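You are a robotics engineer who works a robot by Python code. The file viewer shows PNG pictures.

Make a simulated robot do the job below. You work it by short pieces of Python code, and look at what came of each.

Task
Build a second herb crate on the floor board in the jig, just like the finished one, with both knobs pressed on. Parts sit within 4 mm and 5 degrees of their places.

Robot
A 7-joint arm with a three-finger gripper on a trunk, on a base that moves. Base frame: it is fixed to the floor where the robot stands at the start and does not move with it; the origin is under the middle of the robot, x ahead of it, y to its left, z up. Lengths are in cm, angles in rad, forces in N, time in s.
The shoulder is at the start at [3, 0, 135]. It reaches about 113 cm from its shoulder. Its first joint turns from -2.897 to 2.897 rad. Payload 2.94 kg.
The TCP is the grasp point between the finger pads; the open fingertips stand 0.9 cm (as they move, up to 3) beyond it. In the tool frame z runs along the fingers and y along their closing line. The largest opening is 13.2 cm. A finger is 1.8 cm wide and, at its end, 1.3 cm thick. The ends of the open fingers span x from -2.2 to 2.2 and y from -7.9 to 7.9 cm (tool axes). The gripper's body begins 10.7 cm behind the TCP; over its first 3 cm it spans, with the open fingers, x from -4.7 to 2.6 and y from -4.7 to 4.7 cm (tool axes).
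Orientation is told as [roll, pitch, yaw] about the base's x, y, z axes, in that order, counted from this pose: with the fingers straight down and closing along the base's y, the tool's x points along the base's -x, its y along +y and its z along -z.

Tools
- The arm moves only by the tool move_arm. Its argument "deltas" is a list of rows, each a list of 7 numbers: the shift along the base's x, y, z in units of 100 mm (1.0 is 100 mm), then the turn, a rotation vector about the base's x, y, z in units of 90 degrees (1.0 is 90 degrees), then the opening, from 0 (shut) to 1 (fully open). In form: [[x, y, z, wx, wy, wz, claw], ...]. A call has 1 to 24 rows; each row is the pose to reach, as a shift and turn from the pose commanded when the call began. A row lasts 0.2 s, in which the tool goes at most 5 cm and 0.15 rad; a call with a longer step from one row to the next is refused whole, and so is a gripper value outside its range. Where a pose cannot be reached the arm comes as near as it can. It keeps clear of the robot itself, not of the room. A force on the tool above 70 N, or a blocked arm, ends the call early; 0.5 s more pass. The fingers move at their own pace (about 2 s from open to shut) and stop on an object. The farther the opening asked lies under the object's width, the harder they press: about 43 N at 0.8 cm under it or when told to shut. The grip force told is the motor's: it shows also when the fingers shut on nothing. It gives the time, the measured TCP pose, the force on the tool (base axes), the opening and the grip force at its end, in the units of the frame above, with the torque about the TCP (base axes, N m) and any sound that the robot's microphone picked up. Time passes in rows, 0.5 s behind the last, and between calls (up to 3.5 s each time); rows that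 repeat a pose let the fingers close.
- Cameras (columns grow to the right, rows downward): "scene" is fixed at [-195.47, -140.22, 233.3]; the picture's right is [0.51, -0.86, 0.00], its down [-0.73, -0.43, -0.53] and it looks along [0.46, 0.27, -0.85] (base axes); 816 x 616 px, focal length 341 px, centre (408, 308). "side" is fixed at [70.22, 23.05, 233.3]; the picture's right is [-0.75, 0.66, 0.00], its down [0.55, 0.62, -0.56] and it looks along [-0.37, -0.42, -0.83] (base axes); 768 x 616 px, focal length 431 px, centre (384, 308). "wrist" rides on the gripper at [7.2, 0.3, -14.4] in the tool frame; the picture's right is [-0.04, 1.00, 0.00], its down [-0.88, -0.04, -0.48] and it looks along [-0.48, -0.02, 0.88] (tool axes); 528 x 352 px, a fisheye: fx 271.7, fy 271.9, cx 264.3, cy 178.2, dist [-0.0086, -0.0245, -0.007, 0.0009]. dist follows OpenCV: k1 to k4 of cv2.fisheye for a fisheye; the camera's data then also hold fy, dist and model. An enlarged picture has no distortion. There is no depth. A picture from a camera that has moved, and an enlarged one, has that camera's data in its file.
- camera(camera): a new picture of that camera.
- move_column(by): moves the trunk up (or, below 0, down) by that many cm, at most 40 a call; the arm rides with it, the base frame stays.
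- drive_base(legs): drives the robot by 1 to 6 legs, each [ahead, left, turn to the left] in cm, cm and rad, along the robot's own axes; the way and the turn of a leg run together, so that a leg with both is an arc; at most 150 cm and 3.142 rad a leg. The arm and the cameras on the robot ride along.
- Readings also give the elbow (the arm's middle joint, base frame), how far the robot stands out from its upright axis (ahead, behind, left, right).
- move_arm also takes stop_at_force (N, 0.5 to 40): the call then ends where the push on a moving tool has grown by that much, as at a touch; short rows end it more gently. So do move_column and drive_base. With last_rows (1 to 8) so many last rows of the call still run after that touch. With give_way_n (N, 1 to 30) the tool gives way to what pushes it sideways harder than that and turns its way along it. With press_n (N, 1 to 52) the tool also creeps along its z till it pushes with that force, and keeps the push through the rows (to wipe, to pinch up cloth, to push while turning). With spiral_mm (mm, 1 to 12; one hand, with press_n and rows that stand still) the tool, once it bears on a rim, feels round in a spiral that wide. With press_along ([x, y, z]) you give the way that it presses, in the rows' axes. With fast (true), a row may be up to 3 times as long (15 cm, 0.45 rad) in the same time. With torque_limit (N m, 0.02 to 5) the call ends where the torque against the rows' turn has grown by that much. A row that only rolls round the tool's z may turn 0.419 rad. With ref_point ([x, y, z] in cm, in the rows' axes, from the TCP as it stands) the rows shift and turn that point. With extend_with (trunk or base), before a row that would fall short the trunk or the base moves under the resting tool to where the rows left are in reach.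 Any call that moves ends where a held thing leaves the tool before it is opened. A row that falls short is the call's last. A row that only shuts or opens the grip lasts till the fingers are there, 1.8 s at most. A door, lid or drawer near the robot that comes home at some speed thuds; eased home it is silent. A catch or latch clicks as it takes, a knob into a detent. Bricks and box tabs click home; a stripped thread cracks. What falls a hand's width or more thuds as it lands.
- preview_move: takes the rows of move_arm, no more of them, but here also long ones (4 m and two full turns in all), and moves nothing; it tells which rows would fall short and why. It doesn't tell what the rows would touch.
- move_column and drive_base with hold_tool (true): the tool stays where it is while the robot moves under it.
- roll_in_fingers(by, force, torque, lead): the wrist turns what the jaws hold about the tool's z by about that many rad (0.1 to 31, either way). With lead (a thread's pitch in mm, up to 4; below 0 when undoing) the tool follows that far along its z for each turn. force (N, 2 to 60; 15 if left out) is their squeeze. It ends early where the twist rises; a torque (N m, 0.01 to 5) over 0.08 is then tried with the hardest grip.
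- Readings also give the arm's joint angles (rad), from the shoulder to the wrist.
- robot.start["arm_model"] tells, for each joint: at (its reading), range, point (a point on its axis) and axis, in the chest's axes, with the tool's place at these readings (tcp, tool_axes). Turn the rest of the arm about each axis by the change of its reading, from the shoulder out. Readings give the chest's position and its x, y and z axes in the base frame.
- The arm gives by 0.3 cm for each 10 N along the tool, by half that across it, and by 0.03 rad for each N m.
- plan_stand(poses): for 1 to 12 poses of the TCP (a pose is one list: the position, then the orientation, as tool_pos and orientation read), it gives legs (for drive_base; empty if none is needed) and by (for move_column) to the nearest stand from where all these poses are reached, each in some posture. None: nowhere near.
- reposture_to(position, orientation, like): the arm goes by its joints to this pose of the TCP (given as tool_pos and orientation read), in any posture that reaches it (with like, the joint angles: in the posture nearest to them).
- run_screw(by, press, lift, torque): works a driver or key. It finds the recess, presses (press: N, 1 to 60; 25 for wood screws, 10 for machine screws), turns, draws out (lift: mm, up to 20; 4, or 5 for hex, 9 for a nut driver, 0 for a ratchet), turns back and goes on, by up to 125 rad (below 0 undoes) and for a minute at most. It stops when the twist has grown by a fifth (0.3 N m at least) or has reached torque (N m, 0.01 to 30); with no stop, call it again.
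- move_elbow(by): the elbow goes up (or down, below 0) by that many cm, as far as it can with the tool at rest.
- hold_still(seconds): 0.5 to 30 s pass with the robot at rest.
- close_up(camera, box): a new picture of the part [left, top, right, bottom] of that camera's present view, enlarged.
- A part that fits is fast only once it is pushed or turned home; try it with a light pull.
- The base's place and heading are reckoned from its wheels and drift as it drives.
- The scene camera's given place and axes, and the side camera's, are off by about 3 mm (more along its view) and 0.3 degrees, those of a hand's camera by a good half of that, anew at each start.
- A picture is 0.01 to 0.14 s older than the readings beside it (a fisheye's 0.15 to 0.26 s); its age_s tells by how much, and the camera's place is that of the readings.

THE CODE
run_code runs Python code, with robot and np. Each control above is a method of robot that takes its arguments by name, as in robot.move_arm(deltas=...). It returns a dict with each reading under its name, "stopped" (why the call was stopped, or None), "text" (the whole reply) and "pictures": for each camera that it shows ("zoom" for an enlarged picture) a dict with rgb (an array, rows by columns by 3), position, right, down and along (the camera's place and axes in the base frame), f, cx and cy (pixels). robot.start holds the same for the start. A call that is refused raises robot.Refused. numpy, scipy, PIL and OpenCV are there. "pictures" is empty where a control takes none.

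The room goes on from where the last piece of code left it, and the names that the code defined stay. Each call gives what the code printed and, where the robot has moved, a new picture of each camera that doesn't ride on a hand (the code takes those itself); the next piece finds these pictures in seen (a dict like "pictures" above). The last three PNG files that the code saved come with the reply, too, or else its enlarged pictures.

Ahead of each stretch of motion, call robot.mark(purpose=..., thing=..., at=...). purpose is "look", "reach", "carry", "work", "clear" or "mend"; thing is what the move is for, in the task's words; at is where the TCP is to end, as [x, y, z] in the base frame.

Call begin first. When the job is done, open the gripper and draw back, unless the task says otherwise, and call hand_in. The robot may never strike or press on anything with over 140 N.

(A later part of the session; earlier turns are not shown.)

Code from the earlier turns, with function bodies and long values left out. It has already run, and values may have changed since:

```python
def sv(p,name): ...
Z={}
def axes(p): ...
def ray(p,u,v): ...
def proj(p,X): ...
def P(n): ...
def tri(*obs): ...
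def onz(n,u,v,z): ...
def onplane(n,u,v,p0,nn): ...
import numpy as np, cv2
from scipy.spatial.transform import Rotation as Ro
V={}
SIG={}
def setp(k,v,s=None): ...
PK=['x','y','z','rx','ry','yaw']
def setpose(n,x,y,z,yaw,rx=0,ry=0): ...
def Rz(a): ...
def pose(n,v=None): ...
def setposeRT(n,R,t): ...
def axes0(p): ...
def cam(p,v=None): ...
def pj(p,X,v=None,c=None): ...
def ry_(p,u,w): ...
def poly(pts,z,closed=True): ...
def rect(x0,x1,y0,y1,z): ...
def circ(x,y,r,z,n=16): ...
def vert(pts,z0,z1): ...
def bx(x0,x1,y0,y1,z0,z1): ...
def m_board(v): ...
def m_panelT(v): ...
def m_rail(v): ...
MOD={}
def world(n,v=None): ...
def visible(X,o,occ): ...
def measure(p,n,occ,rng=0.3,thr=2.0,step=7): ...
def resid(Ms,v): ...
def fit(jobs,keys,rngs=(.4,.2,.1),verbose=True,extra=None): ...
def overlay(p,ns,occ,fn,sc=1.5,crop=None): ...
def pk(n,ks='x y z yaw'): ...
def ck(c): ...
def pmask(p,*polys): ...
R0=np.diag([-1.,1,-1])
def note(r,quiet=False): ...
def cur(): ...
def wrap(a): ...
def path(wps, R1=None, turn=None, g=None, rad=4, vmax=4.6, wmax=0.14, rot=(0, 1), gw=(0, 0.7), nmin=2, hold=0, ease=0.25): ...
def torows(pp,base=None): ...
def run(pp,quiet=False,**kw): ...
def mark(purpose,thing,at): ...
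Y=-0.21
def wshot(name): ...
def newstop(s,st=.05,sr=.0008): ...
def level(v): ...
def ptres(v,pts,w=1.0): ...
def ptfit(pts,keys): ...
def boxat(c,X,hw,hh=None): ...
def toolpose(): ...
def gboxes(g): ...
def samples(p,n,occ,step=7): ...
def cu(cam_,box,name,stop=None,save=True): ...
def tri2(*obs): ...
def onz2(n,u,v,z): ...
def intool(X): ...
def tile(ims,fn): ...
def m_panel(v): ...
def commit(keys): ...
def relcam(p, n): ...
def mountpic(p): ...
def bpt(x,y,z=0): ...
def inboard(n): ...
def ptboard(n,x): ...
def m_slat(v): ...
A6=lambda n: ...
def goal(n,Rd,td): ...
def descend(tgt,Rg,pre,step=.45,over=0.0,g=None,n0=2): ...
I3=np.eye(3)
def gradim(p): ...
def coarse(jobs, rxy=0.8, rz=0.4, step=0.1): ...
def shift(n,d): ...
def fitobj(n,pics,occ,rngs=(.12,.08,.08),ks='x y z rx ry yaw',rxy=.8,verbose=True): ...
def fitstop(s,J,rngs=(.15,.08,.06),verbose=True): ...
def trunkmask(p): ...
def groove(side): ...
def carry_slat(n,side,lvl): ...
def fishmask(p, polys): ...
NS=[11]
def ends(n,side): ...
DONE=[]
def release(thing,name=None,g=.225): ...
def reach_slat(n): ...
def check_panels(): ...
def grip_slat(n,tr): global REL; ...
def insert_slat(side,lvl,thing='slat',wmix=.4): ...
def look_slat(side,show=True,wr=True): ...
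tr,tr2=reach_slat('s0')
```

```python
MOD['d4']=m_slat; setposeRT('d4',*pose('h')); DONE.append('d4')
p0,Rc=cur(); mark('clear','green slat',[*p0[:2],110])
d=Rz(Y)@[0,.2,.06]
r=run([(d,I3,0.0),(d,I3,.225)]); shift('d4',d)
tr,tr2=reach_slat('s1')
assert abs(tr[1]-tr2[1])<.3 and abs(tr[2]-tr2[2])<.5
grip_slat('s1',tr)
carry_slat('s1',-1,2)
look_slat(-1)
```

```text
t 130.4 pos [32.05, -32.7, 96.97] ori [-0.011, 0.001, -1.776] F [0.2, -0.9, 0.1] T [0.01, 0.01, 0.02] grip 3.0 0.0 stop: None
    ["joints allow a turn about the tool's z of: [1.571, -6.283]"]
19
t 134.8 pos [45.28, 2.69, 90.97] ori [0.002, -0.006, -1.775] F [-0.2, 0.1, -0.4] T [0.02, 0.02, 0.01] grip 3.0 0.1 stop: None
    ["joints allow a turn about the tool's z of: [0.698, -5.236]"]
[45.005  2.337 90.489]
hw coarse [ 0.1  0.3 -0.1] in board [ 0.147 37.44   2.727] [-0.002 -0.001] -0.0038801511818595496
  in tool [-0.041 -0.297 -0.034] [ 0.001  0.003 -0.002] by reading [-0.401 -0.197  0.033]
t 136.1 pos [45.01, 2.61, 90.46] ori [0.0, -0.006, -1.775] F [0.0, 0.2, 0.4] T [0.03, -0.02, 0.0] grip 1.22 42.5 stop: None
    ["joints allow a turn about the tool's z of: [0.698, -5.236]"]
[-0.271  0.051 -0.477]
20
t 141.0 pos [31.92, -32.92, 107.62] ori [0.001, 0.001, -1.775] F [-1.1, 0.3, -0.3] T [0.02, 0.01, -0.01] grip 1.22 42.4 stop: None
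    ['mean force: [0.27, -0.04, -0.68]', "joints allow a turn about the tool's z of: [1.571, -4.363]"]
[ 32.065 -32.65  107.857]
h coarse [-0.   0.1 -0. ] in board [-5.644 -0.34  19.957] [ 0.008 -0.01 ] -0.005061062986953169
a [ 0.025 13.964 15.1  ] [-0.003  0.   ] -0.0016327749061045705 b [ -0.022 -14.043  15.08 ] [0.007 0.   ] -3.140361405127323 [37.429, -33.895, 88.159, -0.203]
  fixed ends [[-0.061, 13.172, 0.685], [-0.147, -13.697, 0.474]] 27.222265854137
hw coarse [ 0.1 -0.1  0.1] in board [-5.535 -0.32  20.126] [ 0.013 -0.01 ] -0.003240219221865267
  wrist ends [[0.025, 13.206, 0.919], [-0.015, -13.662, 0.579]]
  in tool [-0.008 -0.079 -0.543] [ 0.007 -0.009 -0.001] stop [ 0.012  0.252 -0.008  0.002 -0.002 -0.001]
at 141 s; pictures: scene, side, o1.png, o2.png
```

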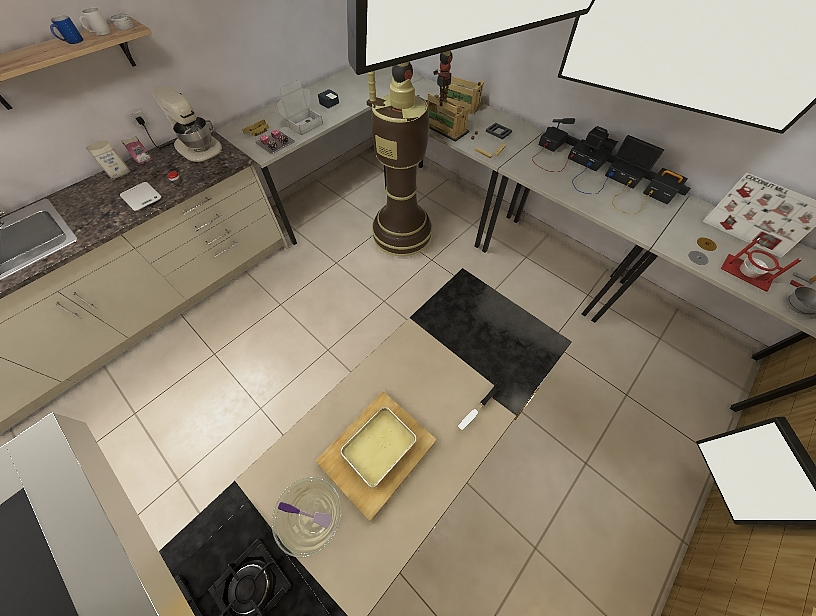

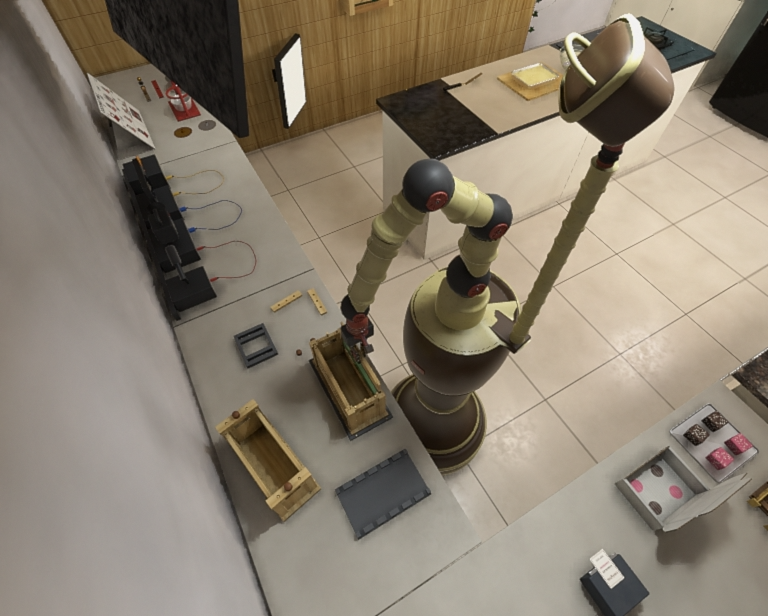

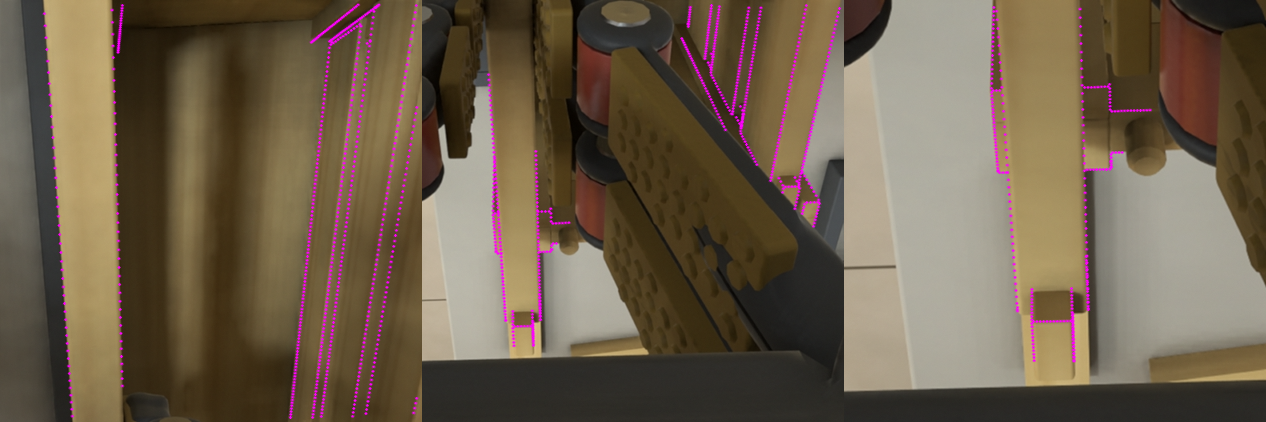

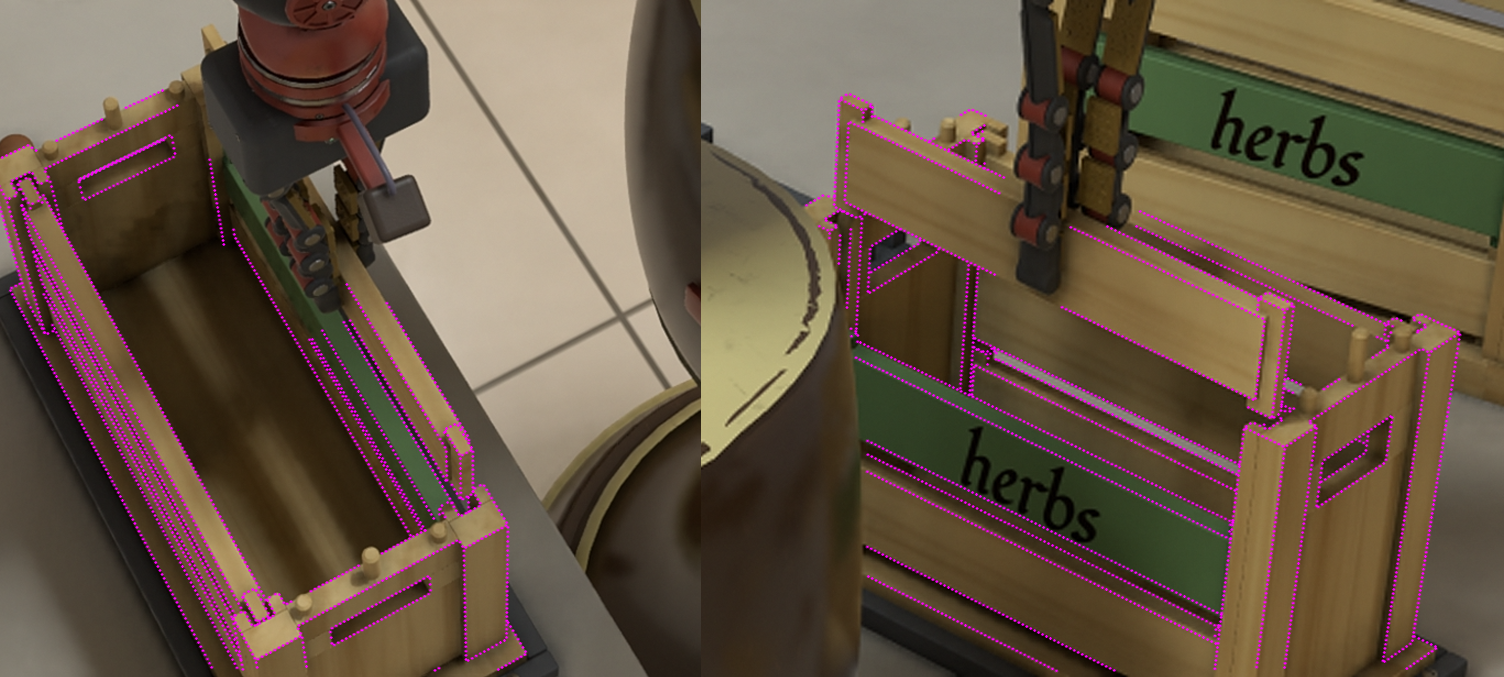

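```python
for k in PK: V['h.'+k]=.7*V['h.'+k]+.3*V['hw.'+k]
G,yaw,L=groove(-1)
Rd=Rz(yaw)@Ro.from_rotvec([V['h.rx']*.4,V['h.ry']*.4,0]).as_matrix()
tgt,Rg=goal('h',Rd,np.array([*G[:2],V['h.z']-.15])); print(tgt-cur()[0])
r=run(path([tgt],Rg)); print(tgt)
look_slat(-1)
```

```text
[ 0.165  0.261 -0.151]
t 141.7 pos [32.14, -32.63, 107.42] ori [0.001, 0.001, -1.777] F [-0.5, -0.7, -0.5] T [0.01, 0.0, 0.0] grip 1.22 42.9 stop: None
    ["joints allow a turn about the tool's z of: [1.571, -4.363]"]
[ 32.085 -32.659 107.469]
h coarse [-0.  -0.   0.1] in board [-5.421 -0.043 19.807] [ 0.007 -0.006] -0.005683343002285918
a [ 0.025 13.966 15.1  ] [-0.003  0.   ] -0.001695692140587979 b [ -0.024 -14.036  15.08 ] [0.005 0.   ] -3.1403234271241645 [37.429, -33.896, 88.159, -0.203]
  fixed ends [[0.154, 13.456, 0.524], [0.051, -13.413, 0.335]] 27.2181972120064
hw coarse [-0.1 -0.3 -0. ] in board [-5.466 -0.129 19.952] [ 0.007 -0.005] -0.004316440061860266
  wrist ends [[0.091, 13.37, 0.67], [0.024, -13.5, 0.478]]
  in tool [-0.018 -0.079 -0.538] [ 0.007 -0.004 -0.001] stop [-0.091  0.352 -0.    -0.002  0.002  0.001]
at 142 s; pictures: scene, side, o1.png, o2.png
```

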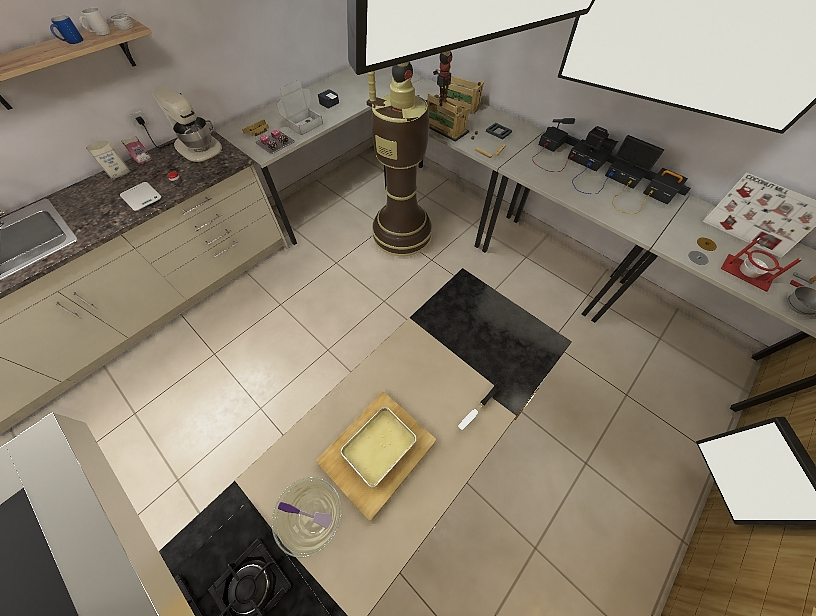

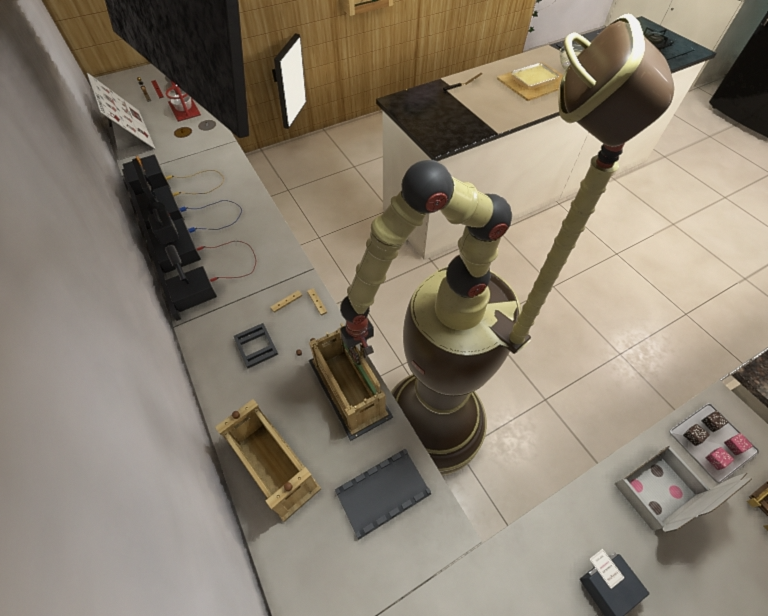

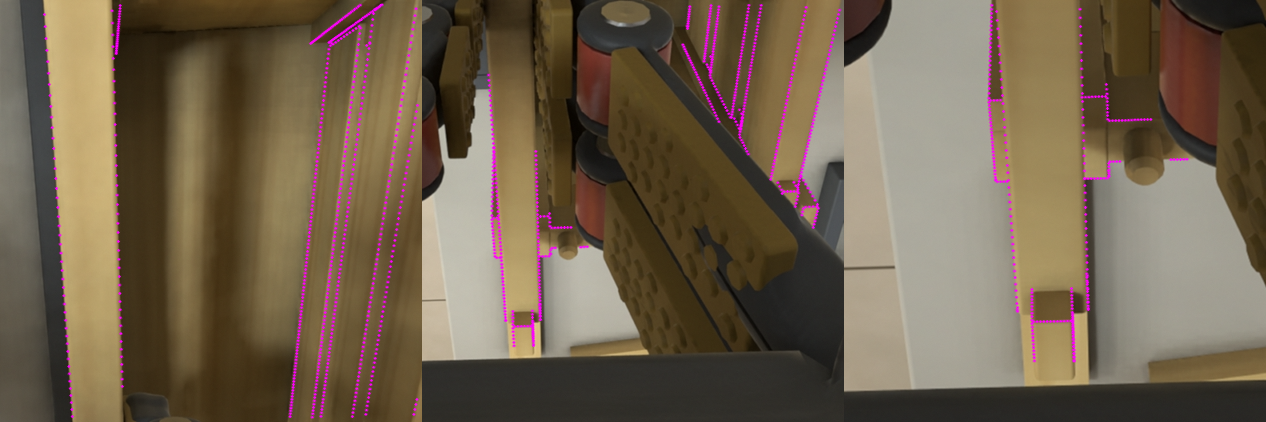

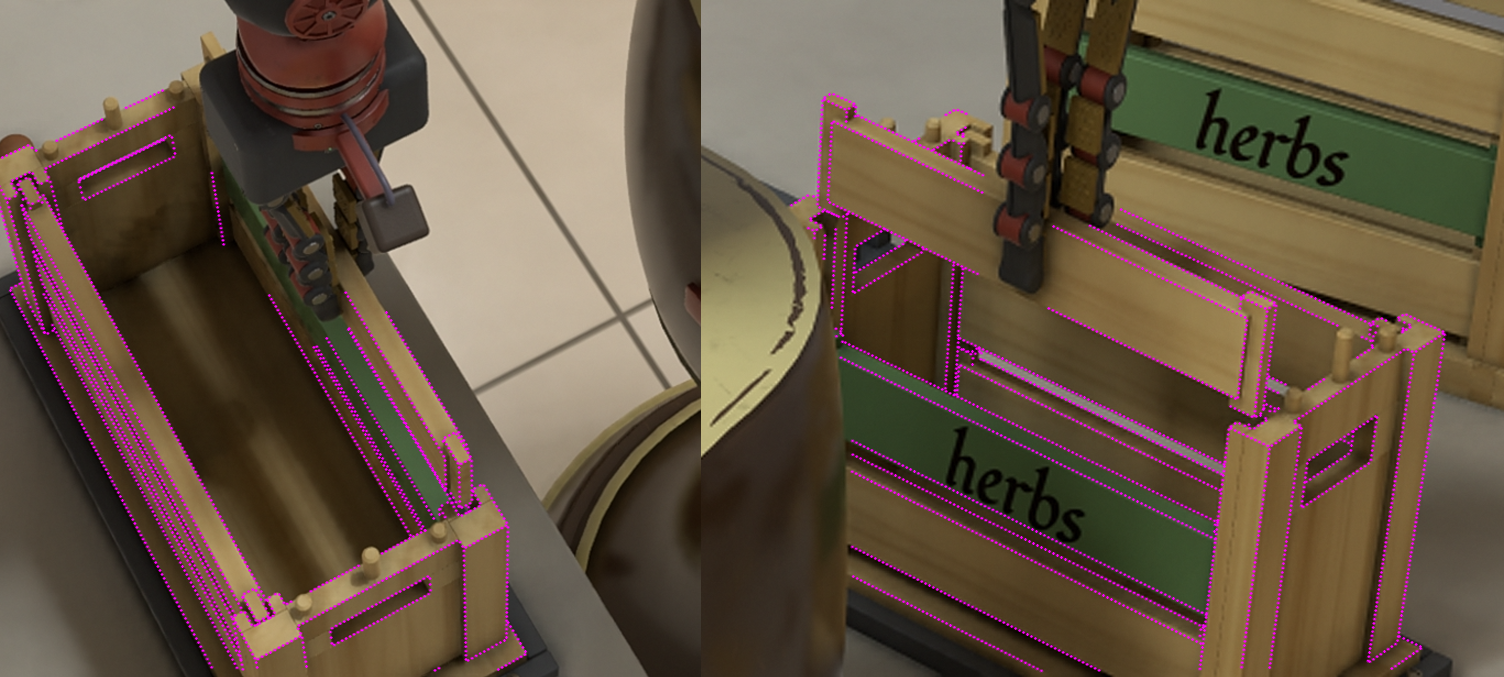

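```python
V['h.rx']=.001; V['h.ry']=-.002; V['h.yaw']+=.002
r=insert_slat(-1,2,wmix=0)
look_slat(-1,wr=False)
```

```text
[-0.077  0.024 -5.478]
t 145.0 pos [32.15, -32.58, 101.99] ori [-0.004, -0.005, -1.775] F [0.8, 0.3, 3.1] T [0.05, -0.04, 0.02] grip 1.22 43.2 stop: None
    ["joints allow a turn about the tool's z of: [1.571, -4.363]"]
[ 32.063 -32.606 101.942] 13
h coarse [-0.1  0.2 -0. ] in board [-5.578  0.117 14.367] [ 0.    -0.002] -0.004306928352350537
a [ 0.018 13.989 15.1  ] [-0.003  0.   ] -0.0029337646262694458 b [ -0.069 -14.023  15.08 ] [0.004 0.   ] -3.139346724379783 [37.427, -33.896, 88.159, -0.203]
  fixed ends [[-0.026, 13.569, -5.007], [-0.059, -13.301, -5.015]] 27.240912634524335
at 145 s; pictures: scene, side, o2.png
```

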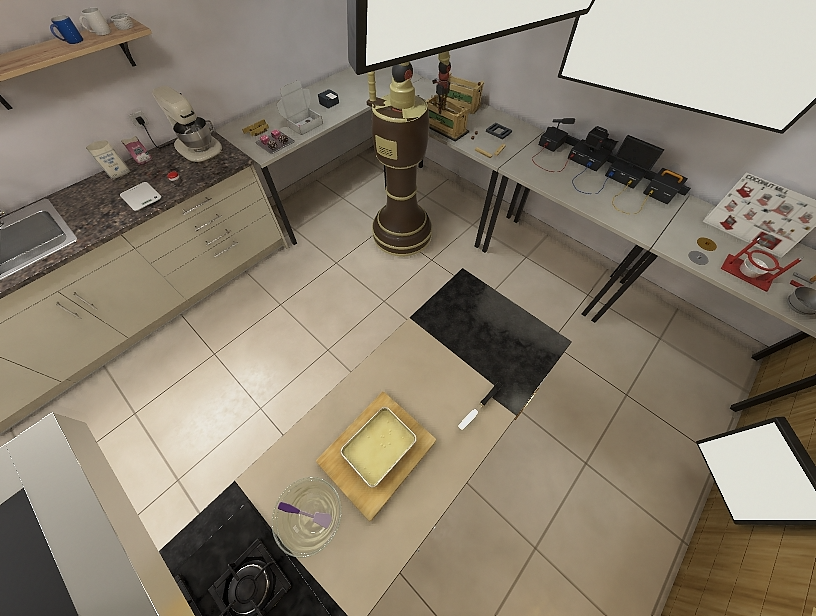

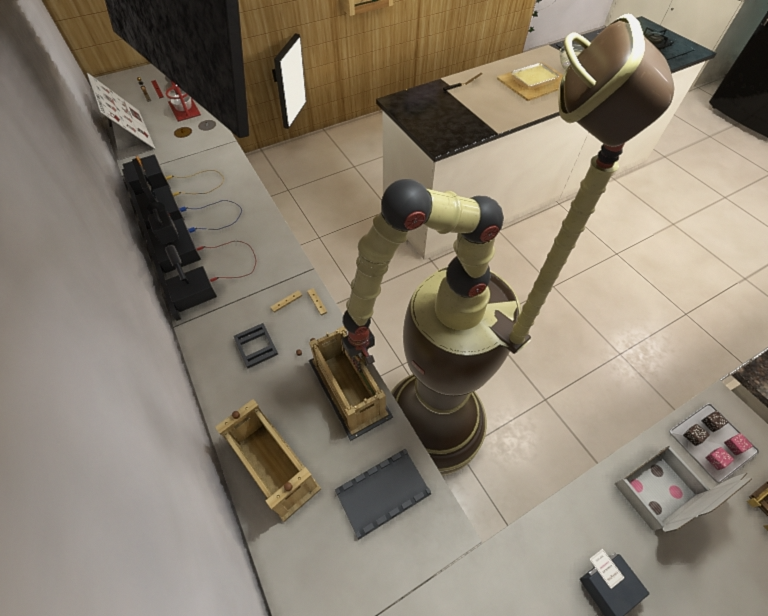

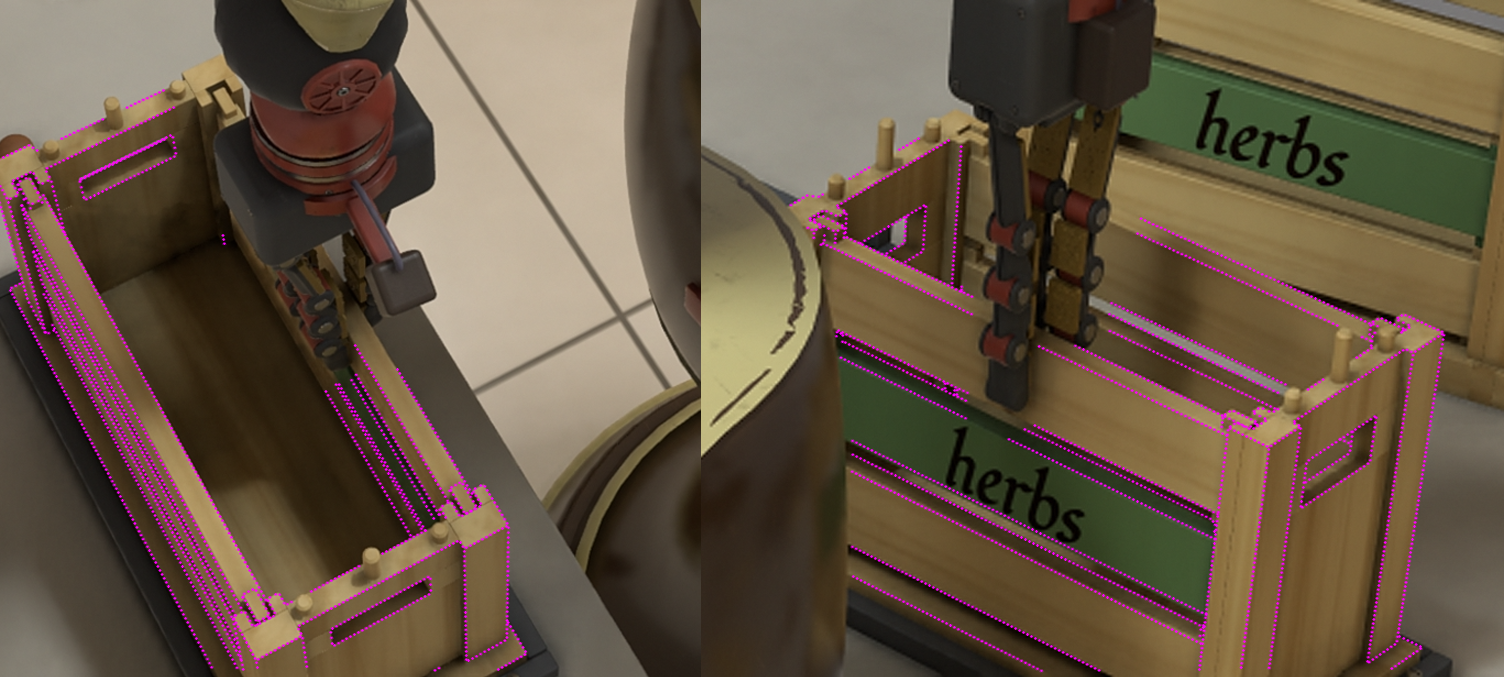

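```python
R,t=pose('p1')
for o in [[('s_ends2',371,279),('c_ends',369,71),('w2b',344/1.3,446/1.3)],[('s_ends2',461,259),('c_ends',322,125),('w2b',335/1.3,262/1.3)]]:
    X,e=tri2(*o); print('peg',(X-t)@R,e)
release('slat','d5')
p0,Rc=cur(); R,t=pose('r1')
mark('reach','first cap rail',t+[0,0,1.6])
pp=path([np.array([*p0[:2],111.5]),bpt(-6,-22,22.5),t+[0,0,12],t+[0,0,4.5]],Rz(V['r1.yaw']-np.pi),g=.35,gw=(.2,.6),rad=5,rot=(.2,.7),ease=.3,hold=1); print(len(pp))
r=run(pp); print(t+[0,0,4.5],r['joint angles'])
cu('wrist',[195,60,335,250],'w30',stop='k30',save=False)
cu('side',boxat('side',t+[0,0,2],30),'s30',save=False)
cu('scene',boxat('scene',t+[0,0,2],20),'c30',save=False)
tile([overlay(Z['w30'],['r1'],[],None,1.5)],'o1.png')
tile([overlay(Z['s30'],['r1'],[],None,1),overlay(Z['c30'],['r1'],[],None,1)],'o2.png')
check_panels()
```

```text
peg [-0.022  0.018  2.101] [0.027 0.018 0.036]
peg [-3.611  0.02   0.804] [0.023 0.031 0.044]
t 146.3 pos [32.11, -32.53, 101.76] ori [-0.004, -0.005, -1.775] F [0.1, -0.8, 0.0] T [-0.02, 0.0, 0.03] grip 3.01 0.1 stop: None
    ['mean force: [0.03, -0.24, 1.53]', "joints allow a turn about the tool's z of: [1.571, -4.363]"]
18
t 150.6 pos [23.35, -72.58, 91.83] ori [-0.001, 0.0, -1.774] F [-0.4, 0.6, -0.4] T [0.0, 0.0, 0.01] grip 4.66 0.1 stop: None
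    ["joints allow a turn about the tool's z of: [2.269, -3.491]"]
[ 23.289 -72.608  92.075] [1.157, 0.634, 0.682, 1.386, -0.003, 0.436, 0.62]
at 151 s; pictures: scene, side, o1.png, o2.png, o3.png
```

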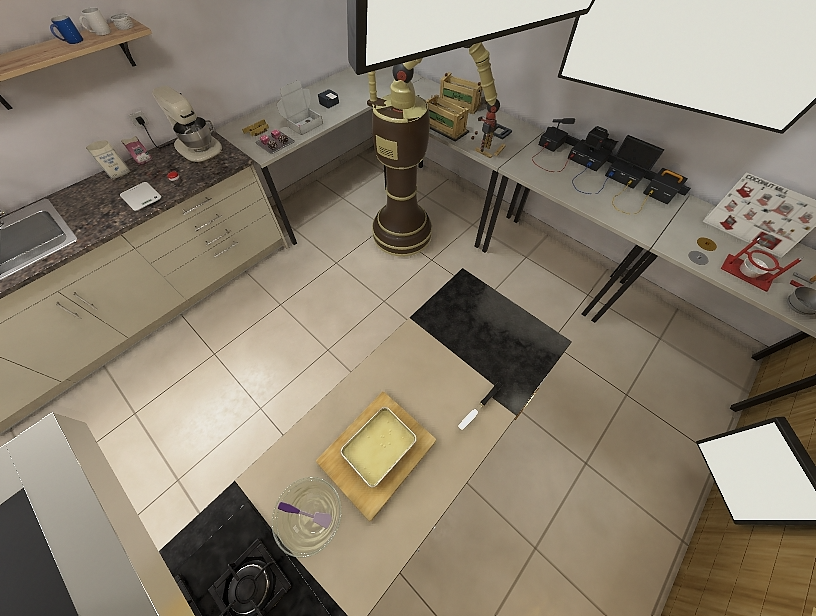

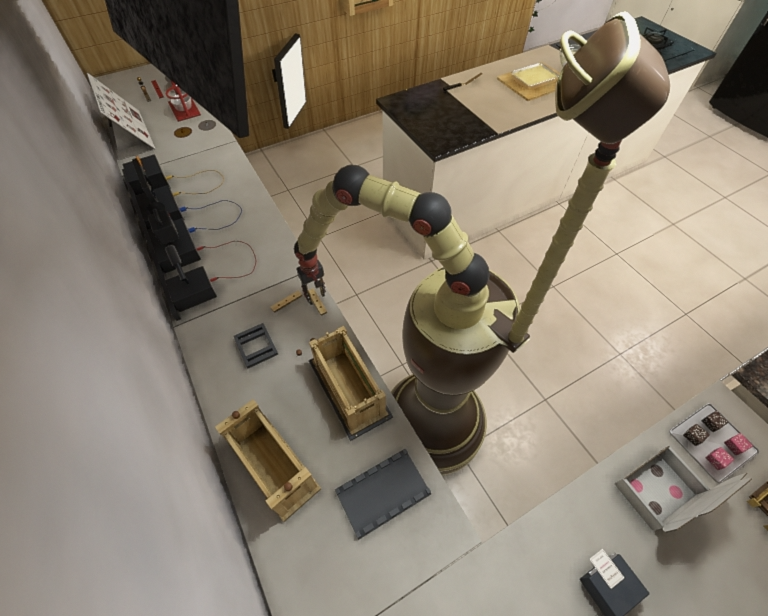

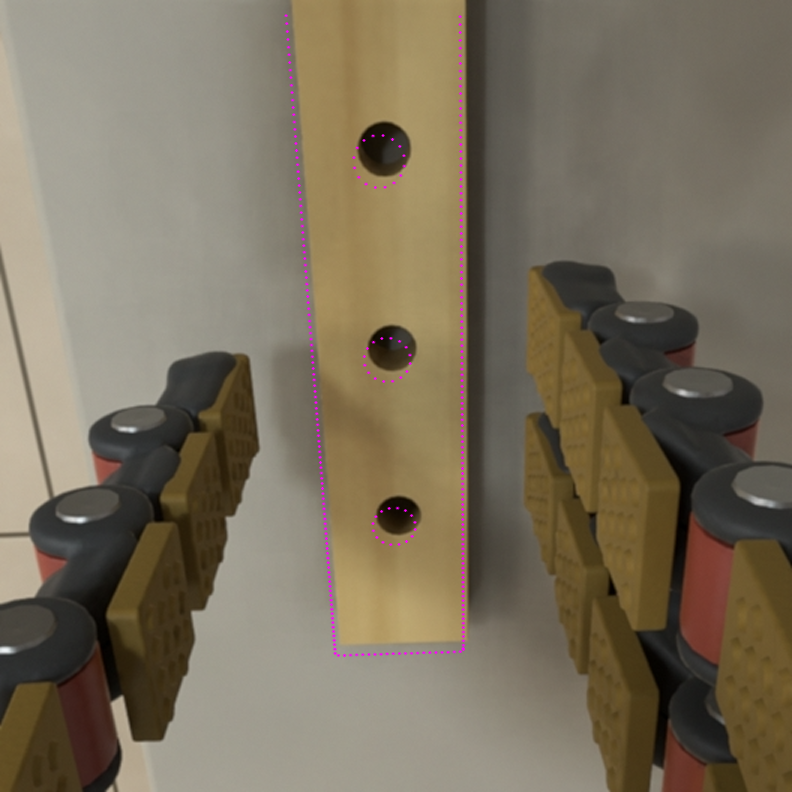

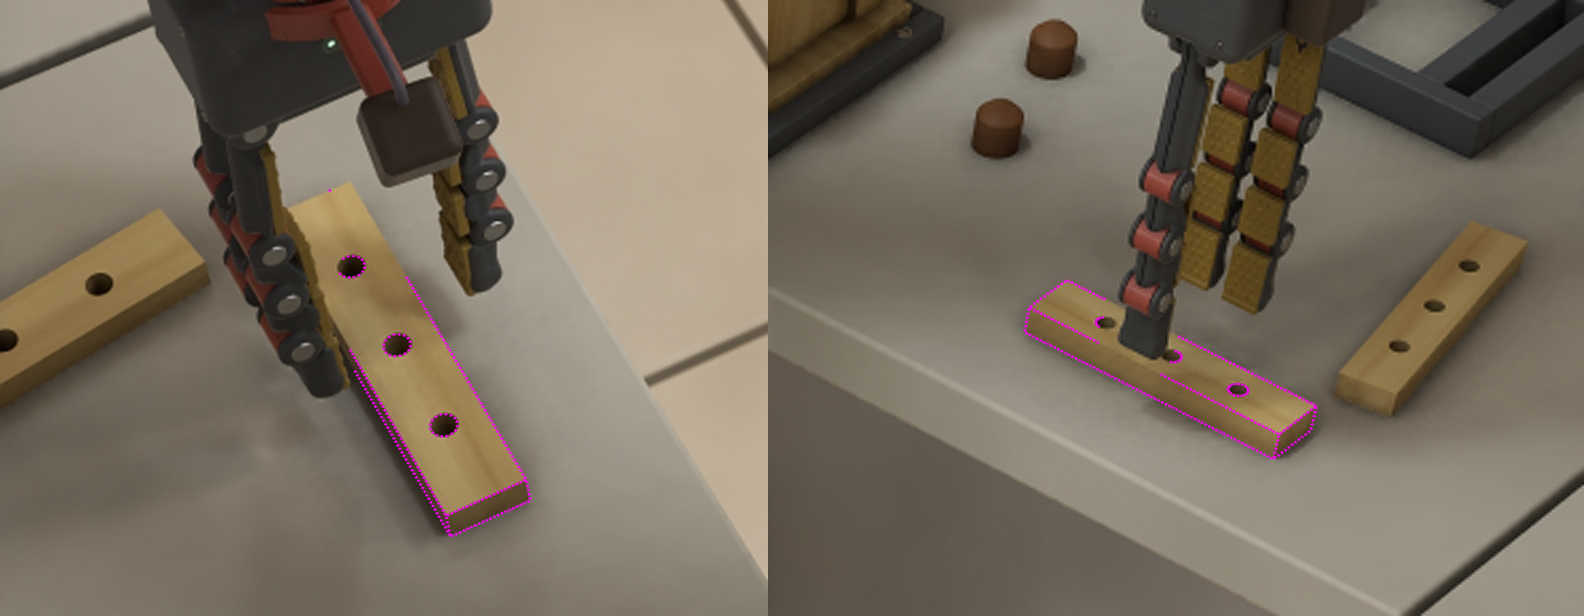

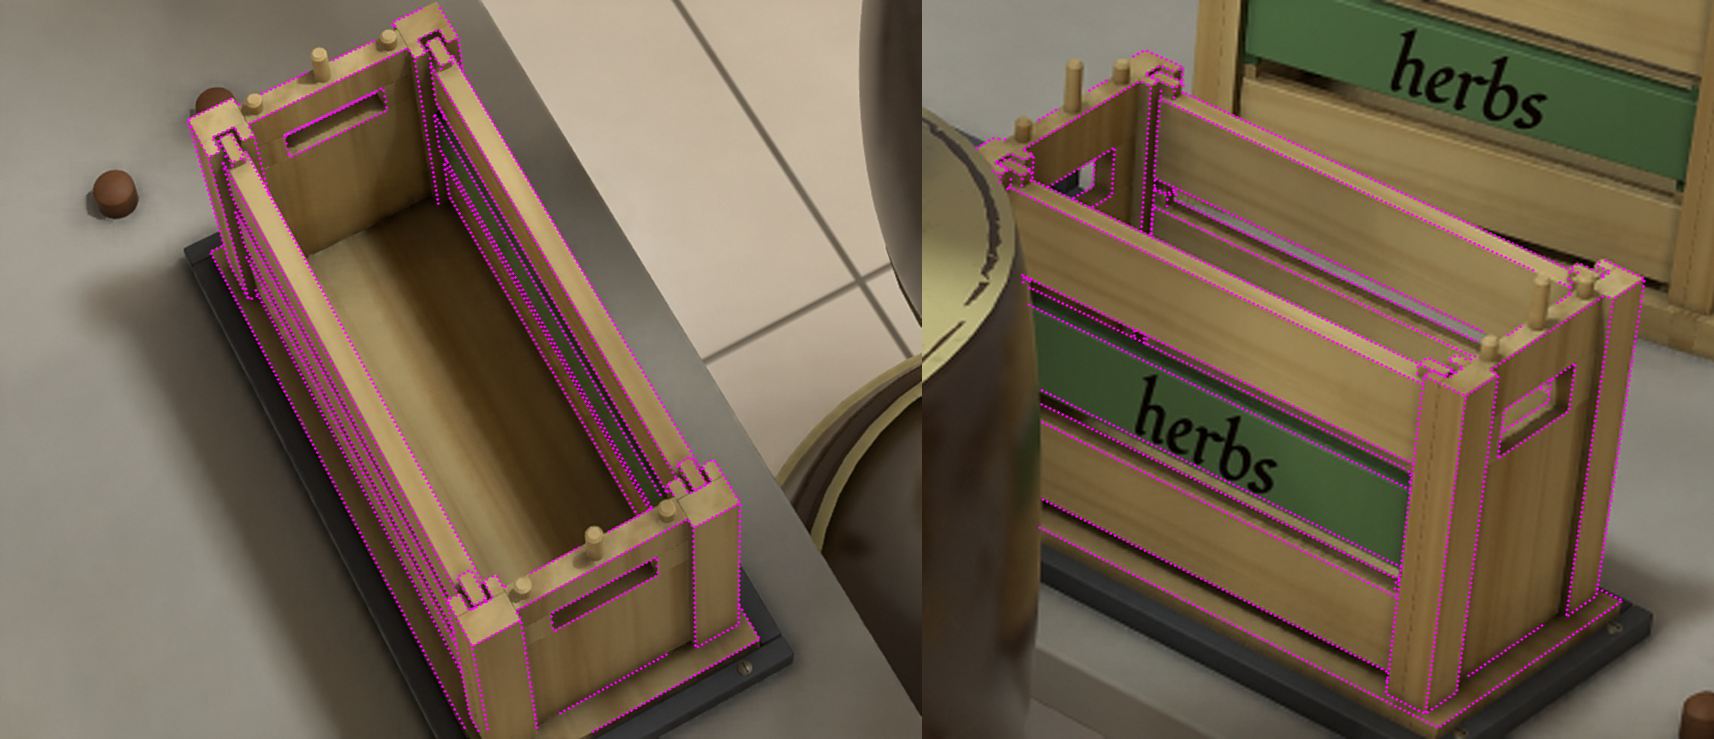

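```python
fitstop('k30',[(Z['w30'],['r1'],[])])
Rr,tr=relcam(Z['w30'],'r1'); print(tr,Ro.from_matrix(Rz(np.pi)@R0@Rr).as_rotvec(),intool(pose('r1')[1]))
for o in [[('w30',247/1.5,355/1.5),('s30',471,294)],[('w30',529/1.5,268/1.5),('s30',349,384),('c30',411,278)],[('s30',349,384),('c30',411,278)]]:
    X,e=tri2(*o); print(X,intool(X),e)
q=mountpic(Z['w30'])
for uv,x in [((247/1.5,355/1.5),.9),((529/1.5,268/1.5),2.2),((258/1.5,450/1.5),-.9)]:
    o,d=ry_(q,*uv); print(o+d*(x-o[0])/d[0])
print(pose('r1')[1])
# refit the crate from the clear view
k=str(NS[0]); oc=['a','b','board']+DONE
ks=A6('a')+A6('b')+pk('board','x y yaw'); commit(ks)
for q in ks: SIG[q]=.1 if q[-2:] in('.x','.y','.z') else .004
fit([(Z['s'+k],['a','b','board'],oc),(Z['c'+k],['a','b','board'],oc)],ks,rngs=(.15,.1,.08)); print('a',*inboard('a'),'b',*inboard('b'))
```

```text
k30.t0=-0.0873(0.0715)  k30.t1=0.1656(0.0588)  k30.t2=-0.0011(0.0254)  k30.r0=-0.0027(0.0027)  k30.r1=-0.0004(0.0034)  k30.r2=0.0006(0.0019)
w30/r1 n184 0.13
[ 0.2   -0.025  4.356] [ 0.001 -0.003 -0.005] [-0.04  -0.05   4.256]
[ 20.995 -71.419  89.505] [ 0.662 -2.538  2.327] [0.063 0.063]
[ 25.957 -71.257  89.365] [1.822 2.289 2.463] [0.086 0.053 0.123]
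[ 25.947 -71.307  89.378] [1.771 2.289 2.45 ] [0.083 0.083]
[ 0.9   -2.442  2.4  ]
[2.2   2.268 2.36 ]
[-0.9   -2.449  2.456]
[ 23.289 -72.608  87.575]
a.x=40.2620(0.0098)  a.y=-20.2078(0.0076)  a.z=103.2614(0.0160)  a.rx=-0.0033(0.0024)  a.ry=0.0006(0.0015)  a.yaw=-0.2067(0.0016)  b.x=34.5276(0.0105)  b.y=-47.6027(0.0094)  b.z=103.2627(0.0137)  b.rx=-0.0041(0.0017)  b.ry=0.0012(0.0013)  b.yaw=2.9420(0.0015)  board.x=37.4307(0.0084)  board.y=-33.8923(0.0114)  board.yaw=-0.2027(0.0008)
s31/a n184 0.16 | s31/b n175 0.13 | s31/board n108 0.22 | c31/a n102 0.23 | c31/b n297 0.31 | c31/board n91 1.09
a [ 0.019 13.974 15.102] [-0.003  0.001] -0.004024513600486527 b [ -0.084 -14.014  15.103] [ 0.004 -0.001] -3.1385561140653437
at 151 s; pictures: none, as the robot has not moved
```

```python
o,d=ry_(mountpic(Z['w3']),203,400); print('tip at 3.45',o+d*(.9-o[0])/d[0])
Rt,tt,g=toolpose()
tgt=tt+Rt@[.05,.04,2.82]
r=run(path([tgt],None,vmax=1.2,g=.3),stop_at_force=6); print(tgt)
r=run([(np.zeros(3),I3,0.1)])
assert 2.5<r['grip_width']<3.0 and r['finger_force']>25
REL=intool(pose('r1')[1]); print(REL); REL[1]=0
def carry_rail(pn,thing,turn=None):
    p0,Rc=cur(); R,t=pose(pn); yaw=V[pn+'.yaw']-(np.pi if pn=='b' else 0); Rg=Rz(yaw)
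    hov=t+[0,0,2.1+.8+1.2]-Rg@R0@REL
    mark('carry',thing,hov-[0,0,2.9])
    zc=hov[2]+2.6; up=np.array([*p0[:2],zc]); e=np.array([*hov[:2],zc]); up=up+(e-up)/np.linalg.norm(e-up)*9
    pp=path([p0+[0,0,6],up,e,hov],Rg,rad=5,rot=(.1,.8),vmax=4.4,ease=.3,hold=3); print(len(pp))
    r=run(pp); print(hov)
carry_rail('a','first cap rail')
wshot('w32')
cu('side',boxat('side',bpt(0,14,14),32),'s32');
cu('scene',boxat('scene',bpt(0,14,14),16),'c32'); trunkmask(Z['c32'])
```

```text
tip at 3.45 [ 0.9   -1.763  2.196]
t 152.3 pos [23.26, -72.53, 89.23] ori [-0.005, 0.002, -1.775] F [-0.1, 0.0, -0.6] T [-0.02, 0.0, 0.0] grip 4.0 0.0 stop: None
    ["joints allow a turn about the tool's z of: [2.269, -3.491]"]
[ 23.397 -72.539  89.01 ]
t 153.4 pos [23.3, -72.53, 89.23] ori [-0.005, 0.002, -1.775] F [0.0, 0.4, 0.0] T [-0.04, 0.03, 0.0] grip 2.81 39.8 stop: None
    ['mean force: [0.04, 0.01, -0.28]', "joints allow a turn about the tool's z of: [2.269, -3.491]"]
[-0.082  0.013  1.655]
24
t 159.3 pos [40.08, -20.35, 109.08] ori [0.003, 0.003, -0.207] F [-0.3, 0.3, -0.7] T [0.02, -0.05, 0.02] grip 2.81 42.7 stop: None
    ['mean force: [-0.13, -0.15, -0.41]', "joints allow a turn about the tool's z of: [2.793, -3.142]"]
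[ 40.182 -20.191 109.017]
at 159 s; pictures: scene, side, w32.png, s32.png, c32.png
```

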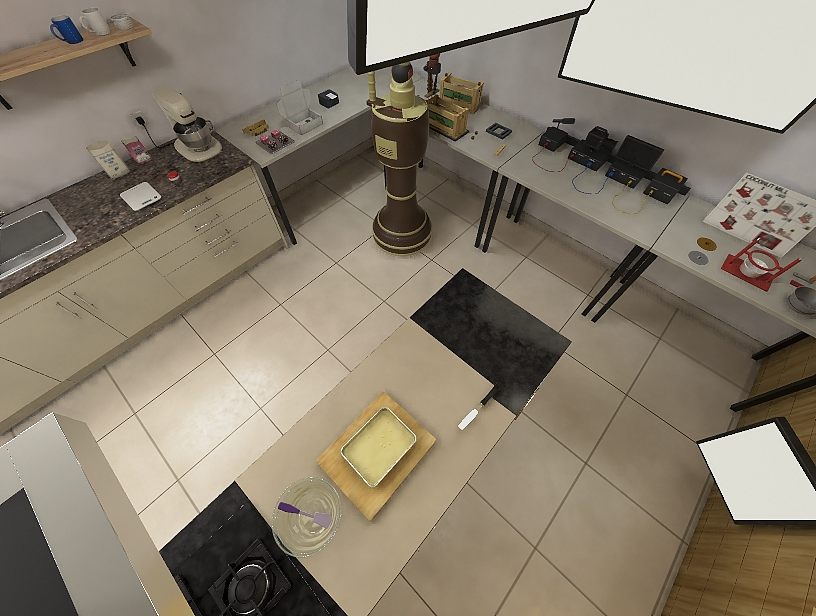

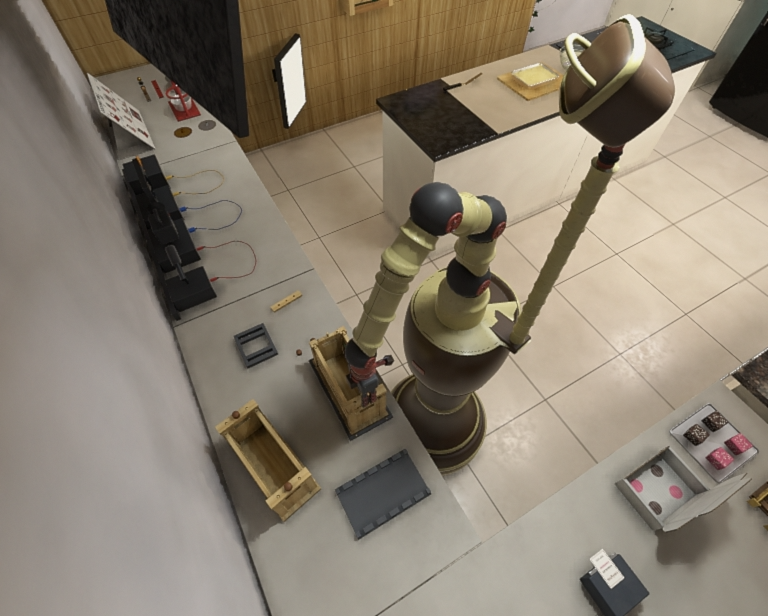

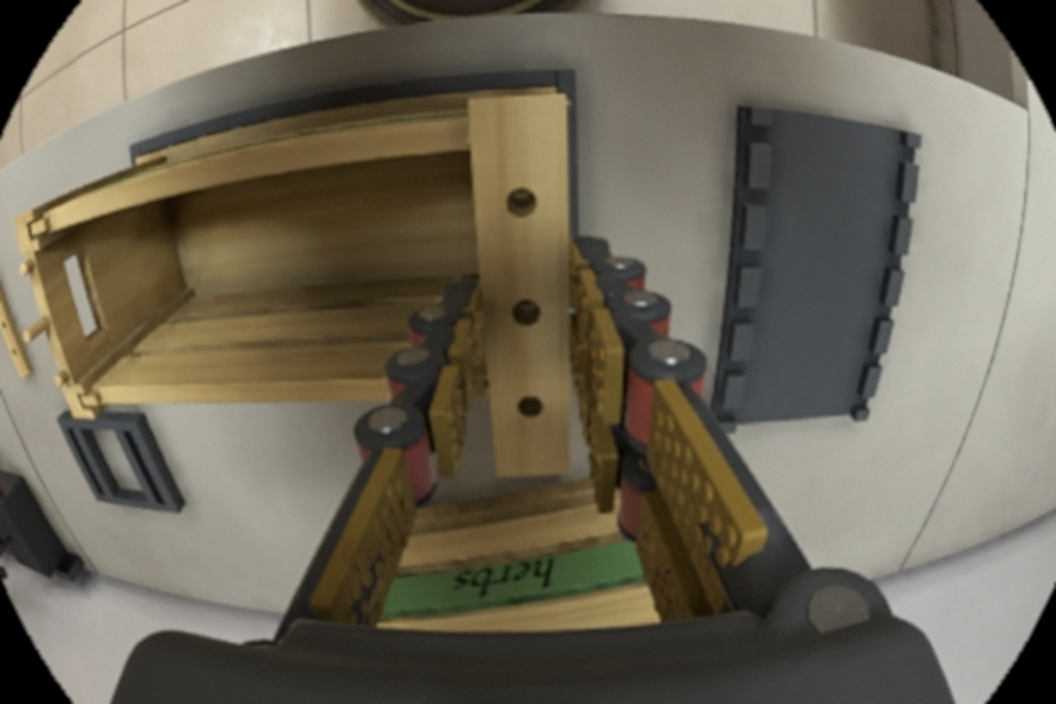

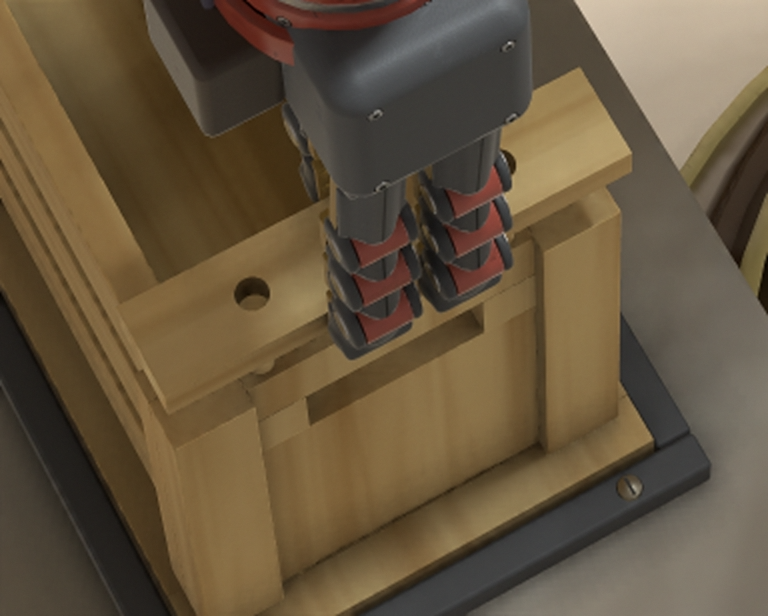

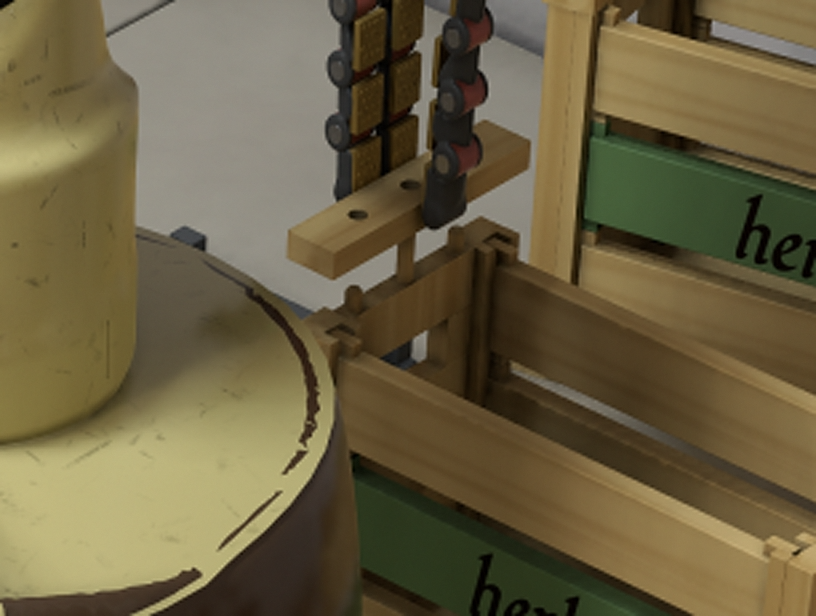

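```python
MOD['h']=MOD['hw']=m_rail
def pframe(pn):
    R,t=pose(pn); return (R@Rz(np.pi) if pn=='b' else R),t
def rel_panel(n,pn):
    Rp,tp=pframe(pn); R,t=pose(n); return ((R@[0,0,-1.2]+t-tp)@Rp).round(3), Ro.from_matrix(Rp.T@R).as_rotvec().round(4)
def look_rail(pn,wr=True):
    NS[0]+=1; k=str(NS[0]); st='k'+k; t=pose(pn)[1]
    s=cu('side',boxat('side',t+[0,0,-2],40),'s'+k,save=False)
    c=cu('scene',boxat('scene',t+[0,0,-2],22),'c'+k,save=False); trunkmask(c)
    Rt,tt,g=toolpose(); setposeRT('h',Rt@R0,tt+Rt@REL)
    oc=['a','b','board','h']+DONE
    fitobj('h',['s'+k,'c'+k],oc,rxy=.4,verbose=False)
    ks=pk(pn,'x y rx yaw'); commit(ks)
    for q in ks: SIG[q]=.05 if q[-2:] in('.x','.y') else .003
    fit([(s,[pn],oc),(c,[pn],oc)],ks,rngs=(.15,.1),verbose=False); print(pn,*inboard(pn))
    print('  fixed',*rel_panel('h',pn))
    if wr:
        w1=cu('wrist',[205,35,325,245],'w%sa'%k,stop=st,save=False)
        w2=cu('wrist',[70,45,235,205] if pn=='a' else [285,35,460,205],'w%sb'%k,stop=st,save=False)
        w3=cu('wrist',[0,80,100,215] if pn=='a' else [430,70,528,205],'w%sc'%k,stop=st,save=False)
        w4=cu('wrist',[225,35,300,120],'w%sd'%k,stop=st,save=False)
        ot='b' if pn=='a' else 'a'
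        fitstop(st,[(w4,['board',pn],oc),(w2,['board'],oc),(w3,[ot,'board'],oc)],verbose=False)
        setposeRT('hw',*pose('h')); SIG['hw.rx']=.004; ocw=['a','b','board','hw']+DONE
        fitobj('hw',[w1['name'],w4['name']],ocw,rxy=.3,rngs=(.1,.06,.05),verbose=False); print('  wrist',*rel_panel('hw',pn))
        Rr,tr=relcam(w1,'hw'); print('  in tool',tr,Ro.from_matrix(R0@Rr).as_rotvec(),'stop',np.round([V[q] for q in ck(st)],3))
        tile([overlay(w,['a','b','board','hw'],ocw,None,1) for w in (w1,w3,w4)],'o1.png')
    tile([overlay(s,['h',pn],oc,None,1),overlay(c,['h',pn],oc,None,1)],'o2.png')
NS[0]=32
look_rail('a')
```

```text
h coarse [-0.  -0.  -0.1] in board [-0.061 13.844 19.212] [0.007 0.001] -0.009643786369037925
a [ 0.024 13.957 15.102] [-0.     0.001] -0.005342735108440183
  fixed [-0.087 -0.106  2.91 ] [ 0.007  0.    -0.004]
hw coarse [-0.1  0.1 -0.1] in board [-0.227 13.948 19.261] [ 0.006 -0.01 ] -0.008201867836977917
  wrist [-0.241 -0.003  2.959] [ 0.007 -0.011 -0.003]
  in tool [-0.018 -0.085  1.656] [ 0.002 -0.009 -0.003] stop [ 0.084 -0.284 -0.14  -0.004  0.002 -0.001]
at 159 s; pictures: o1.png, o2.png
```

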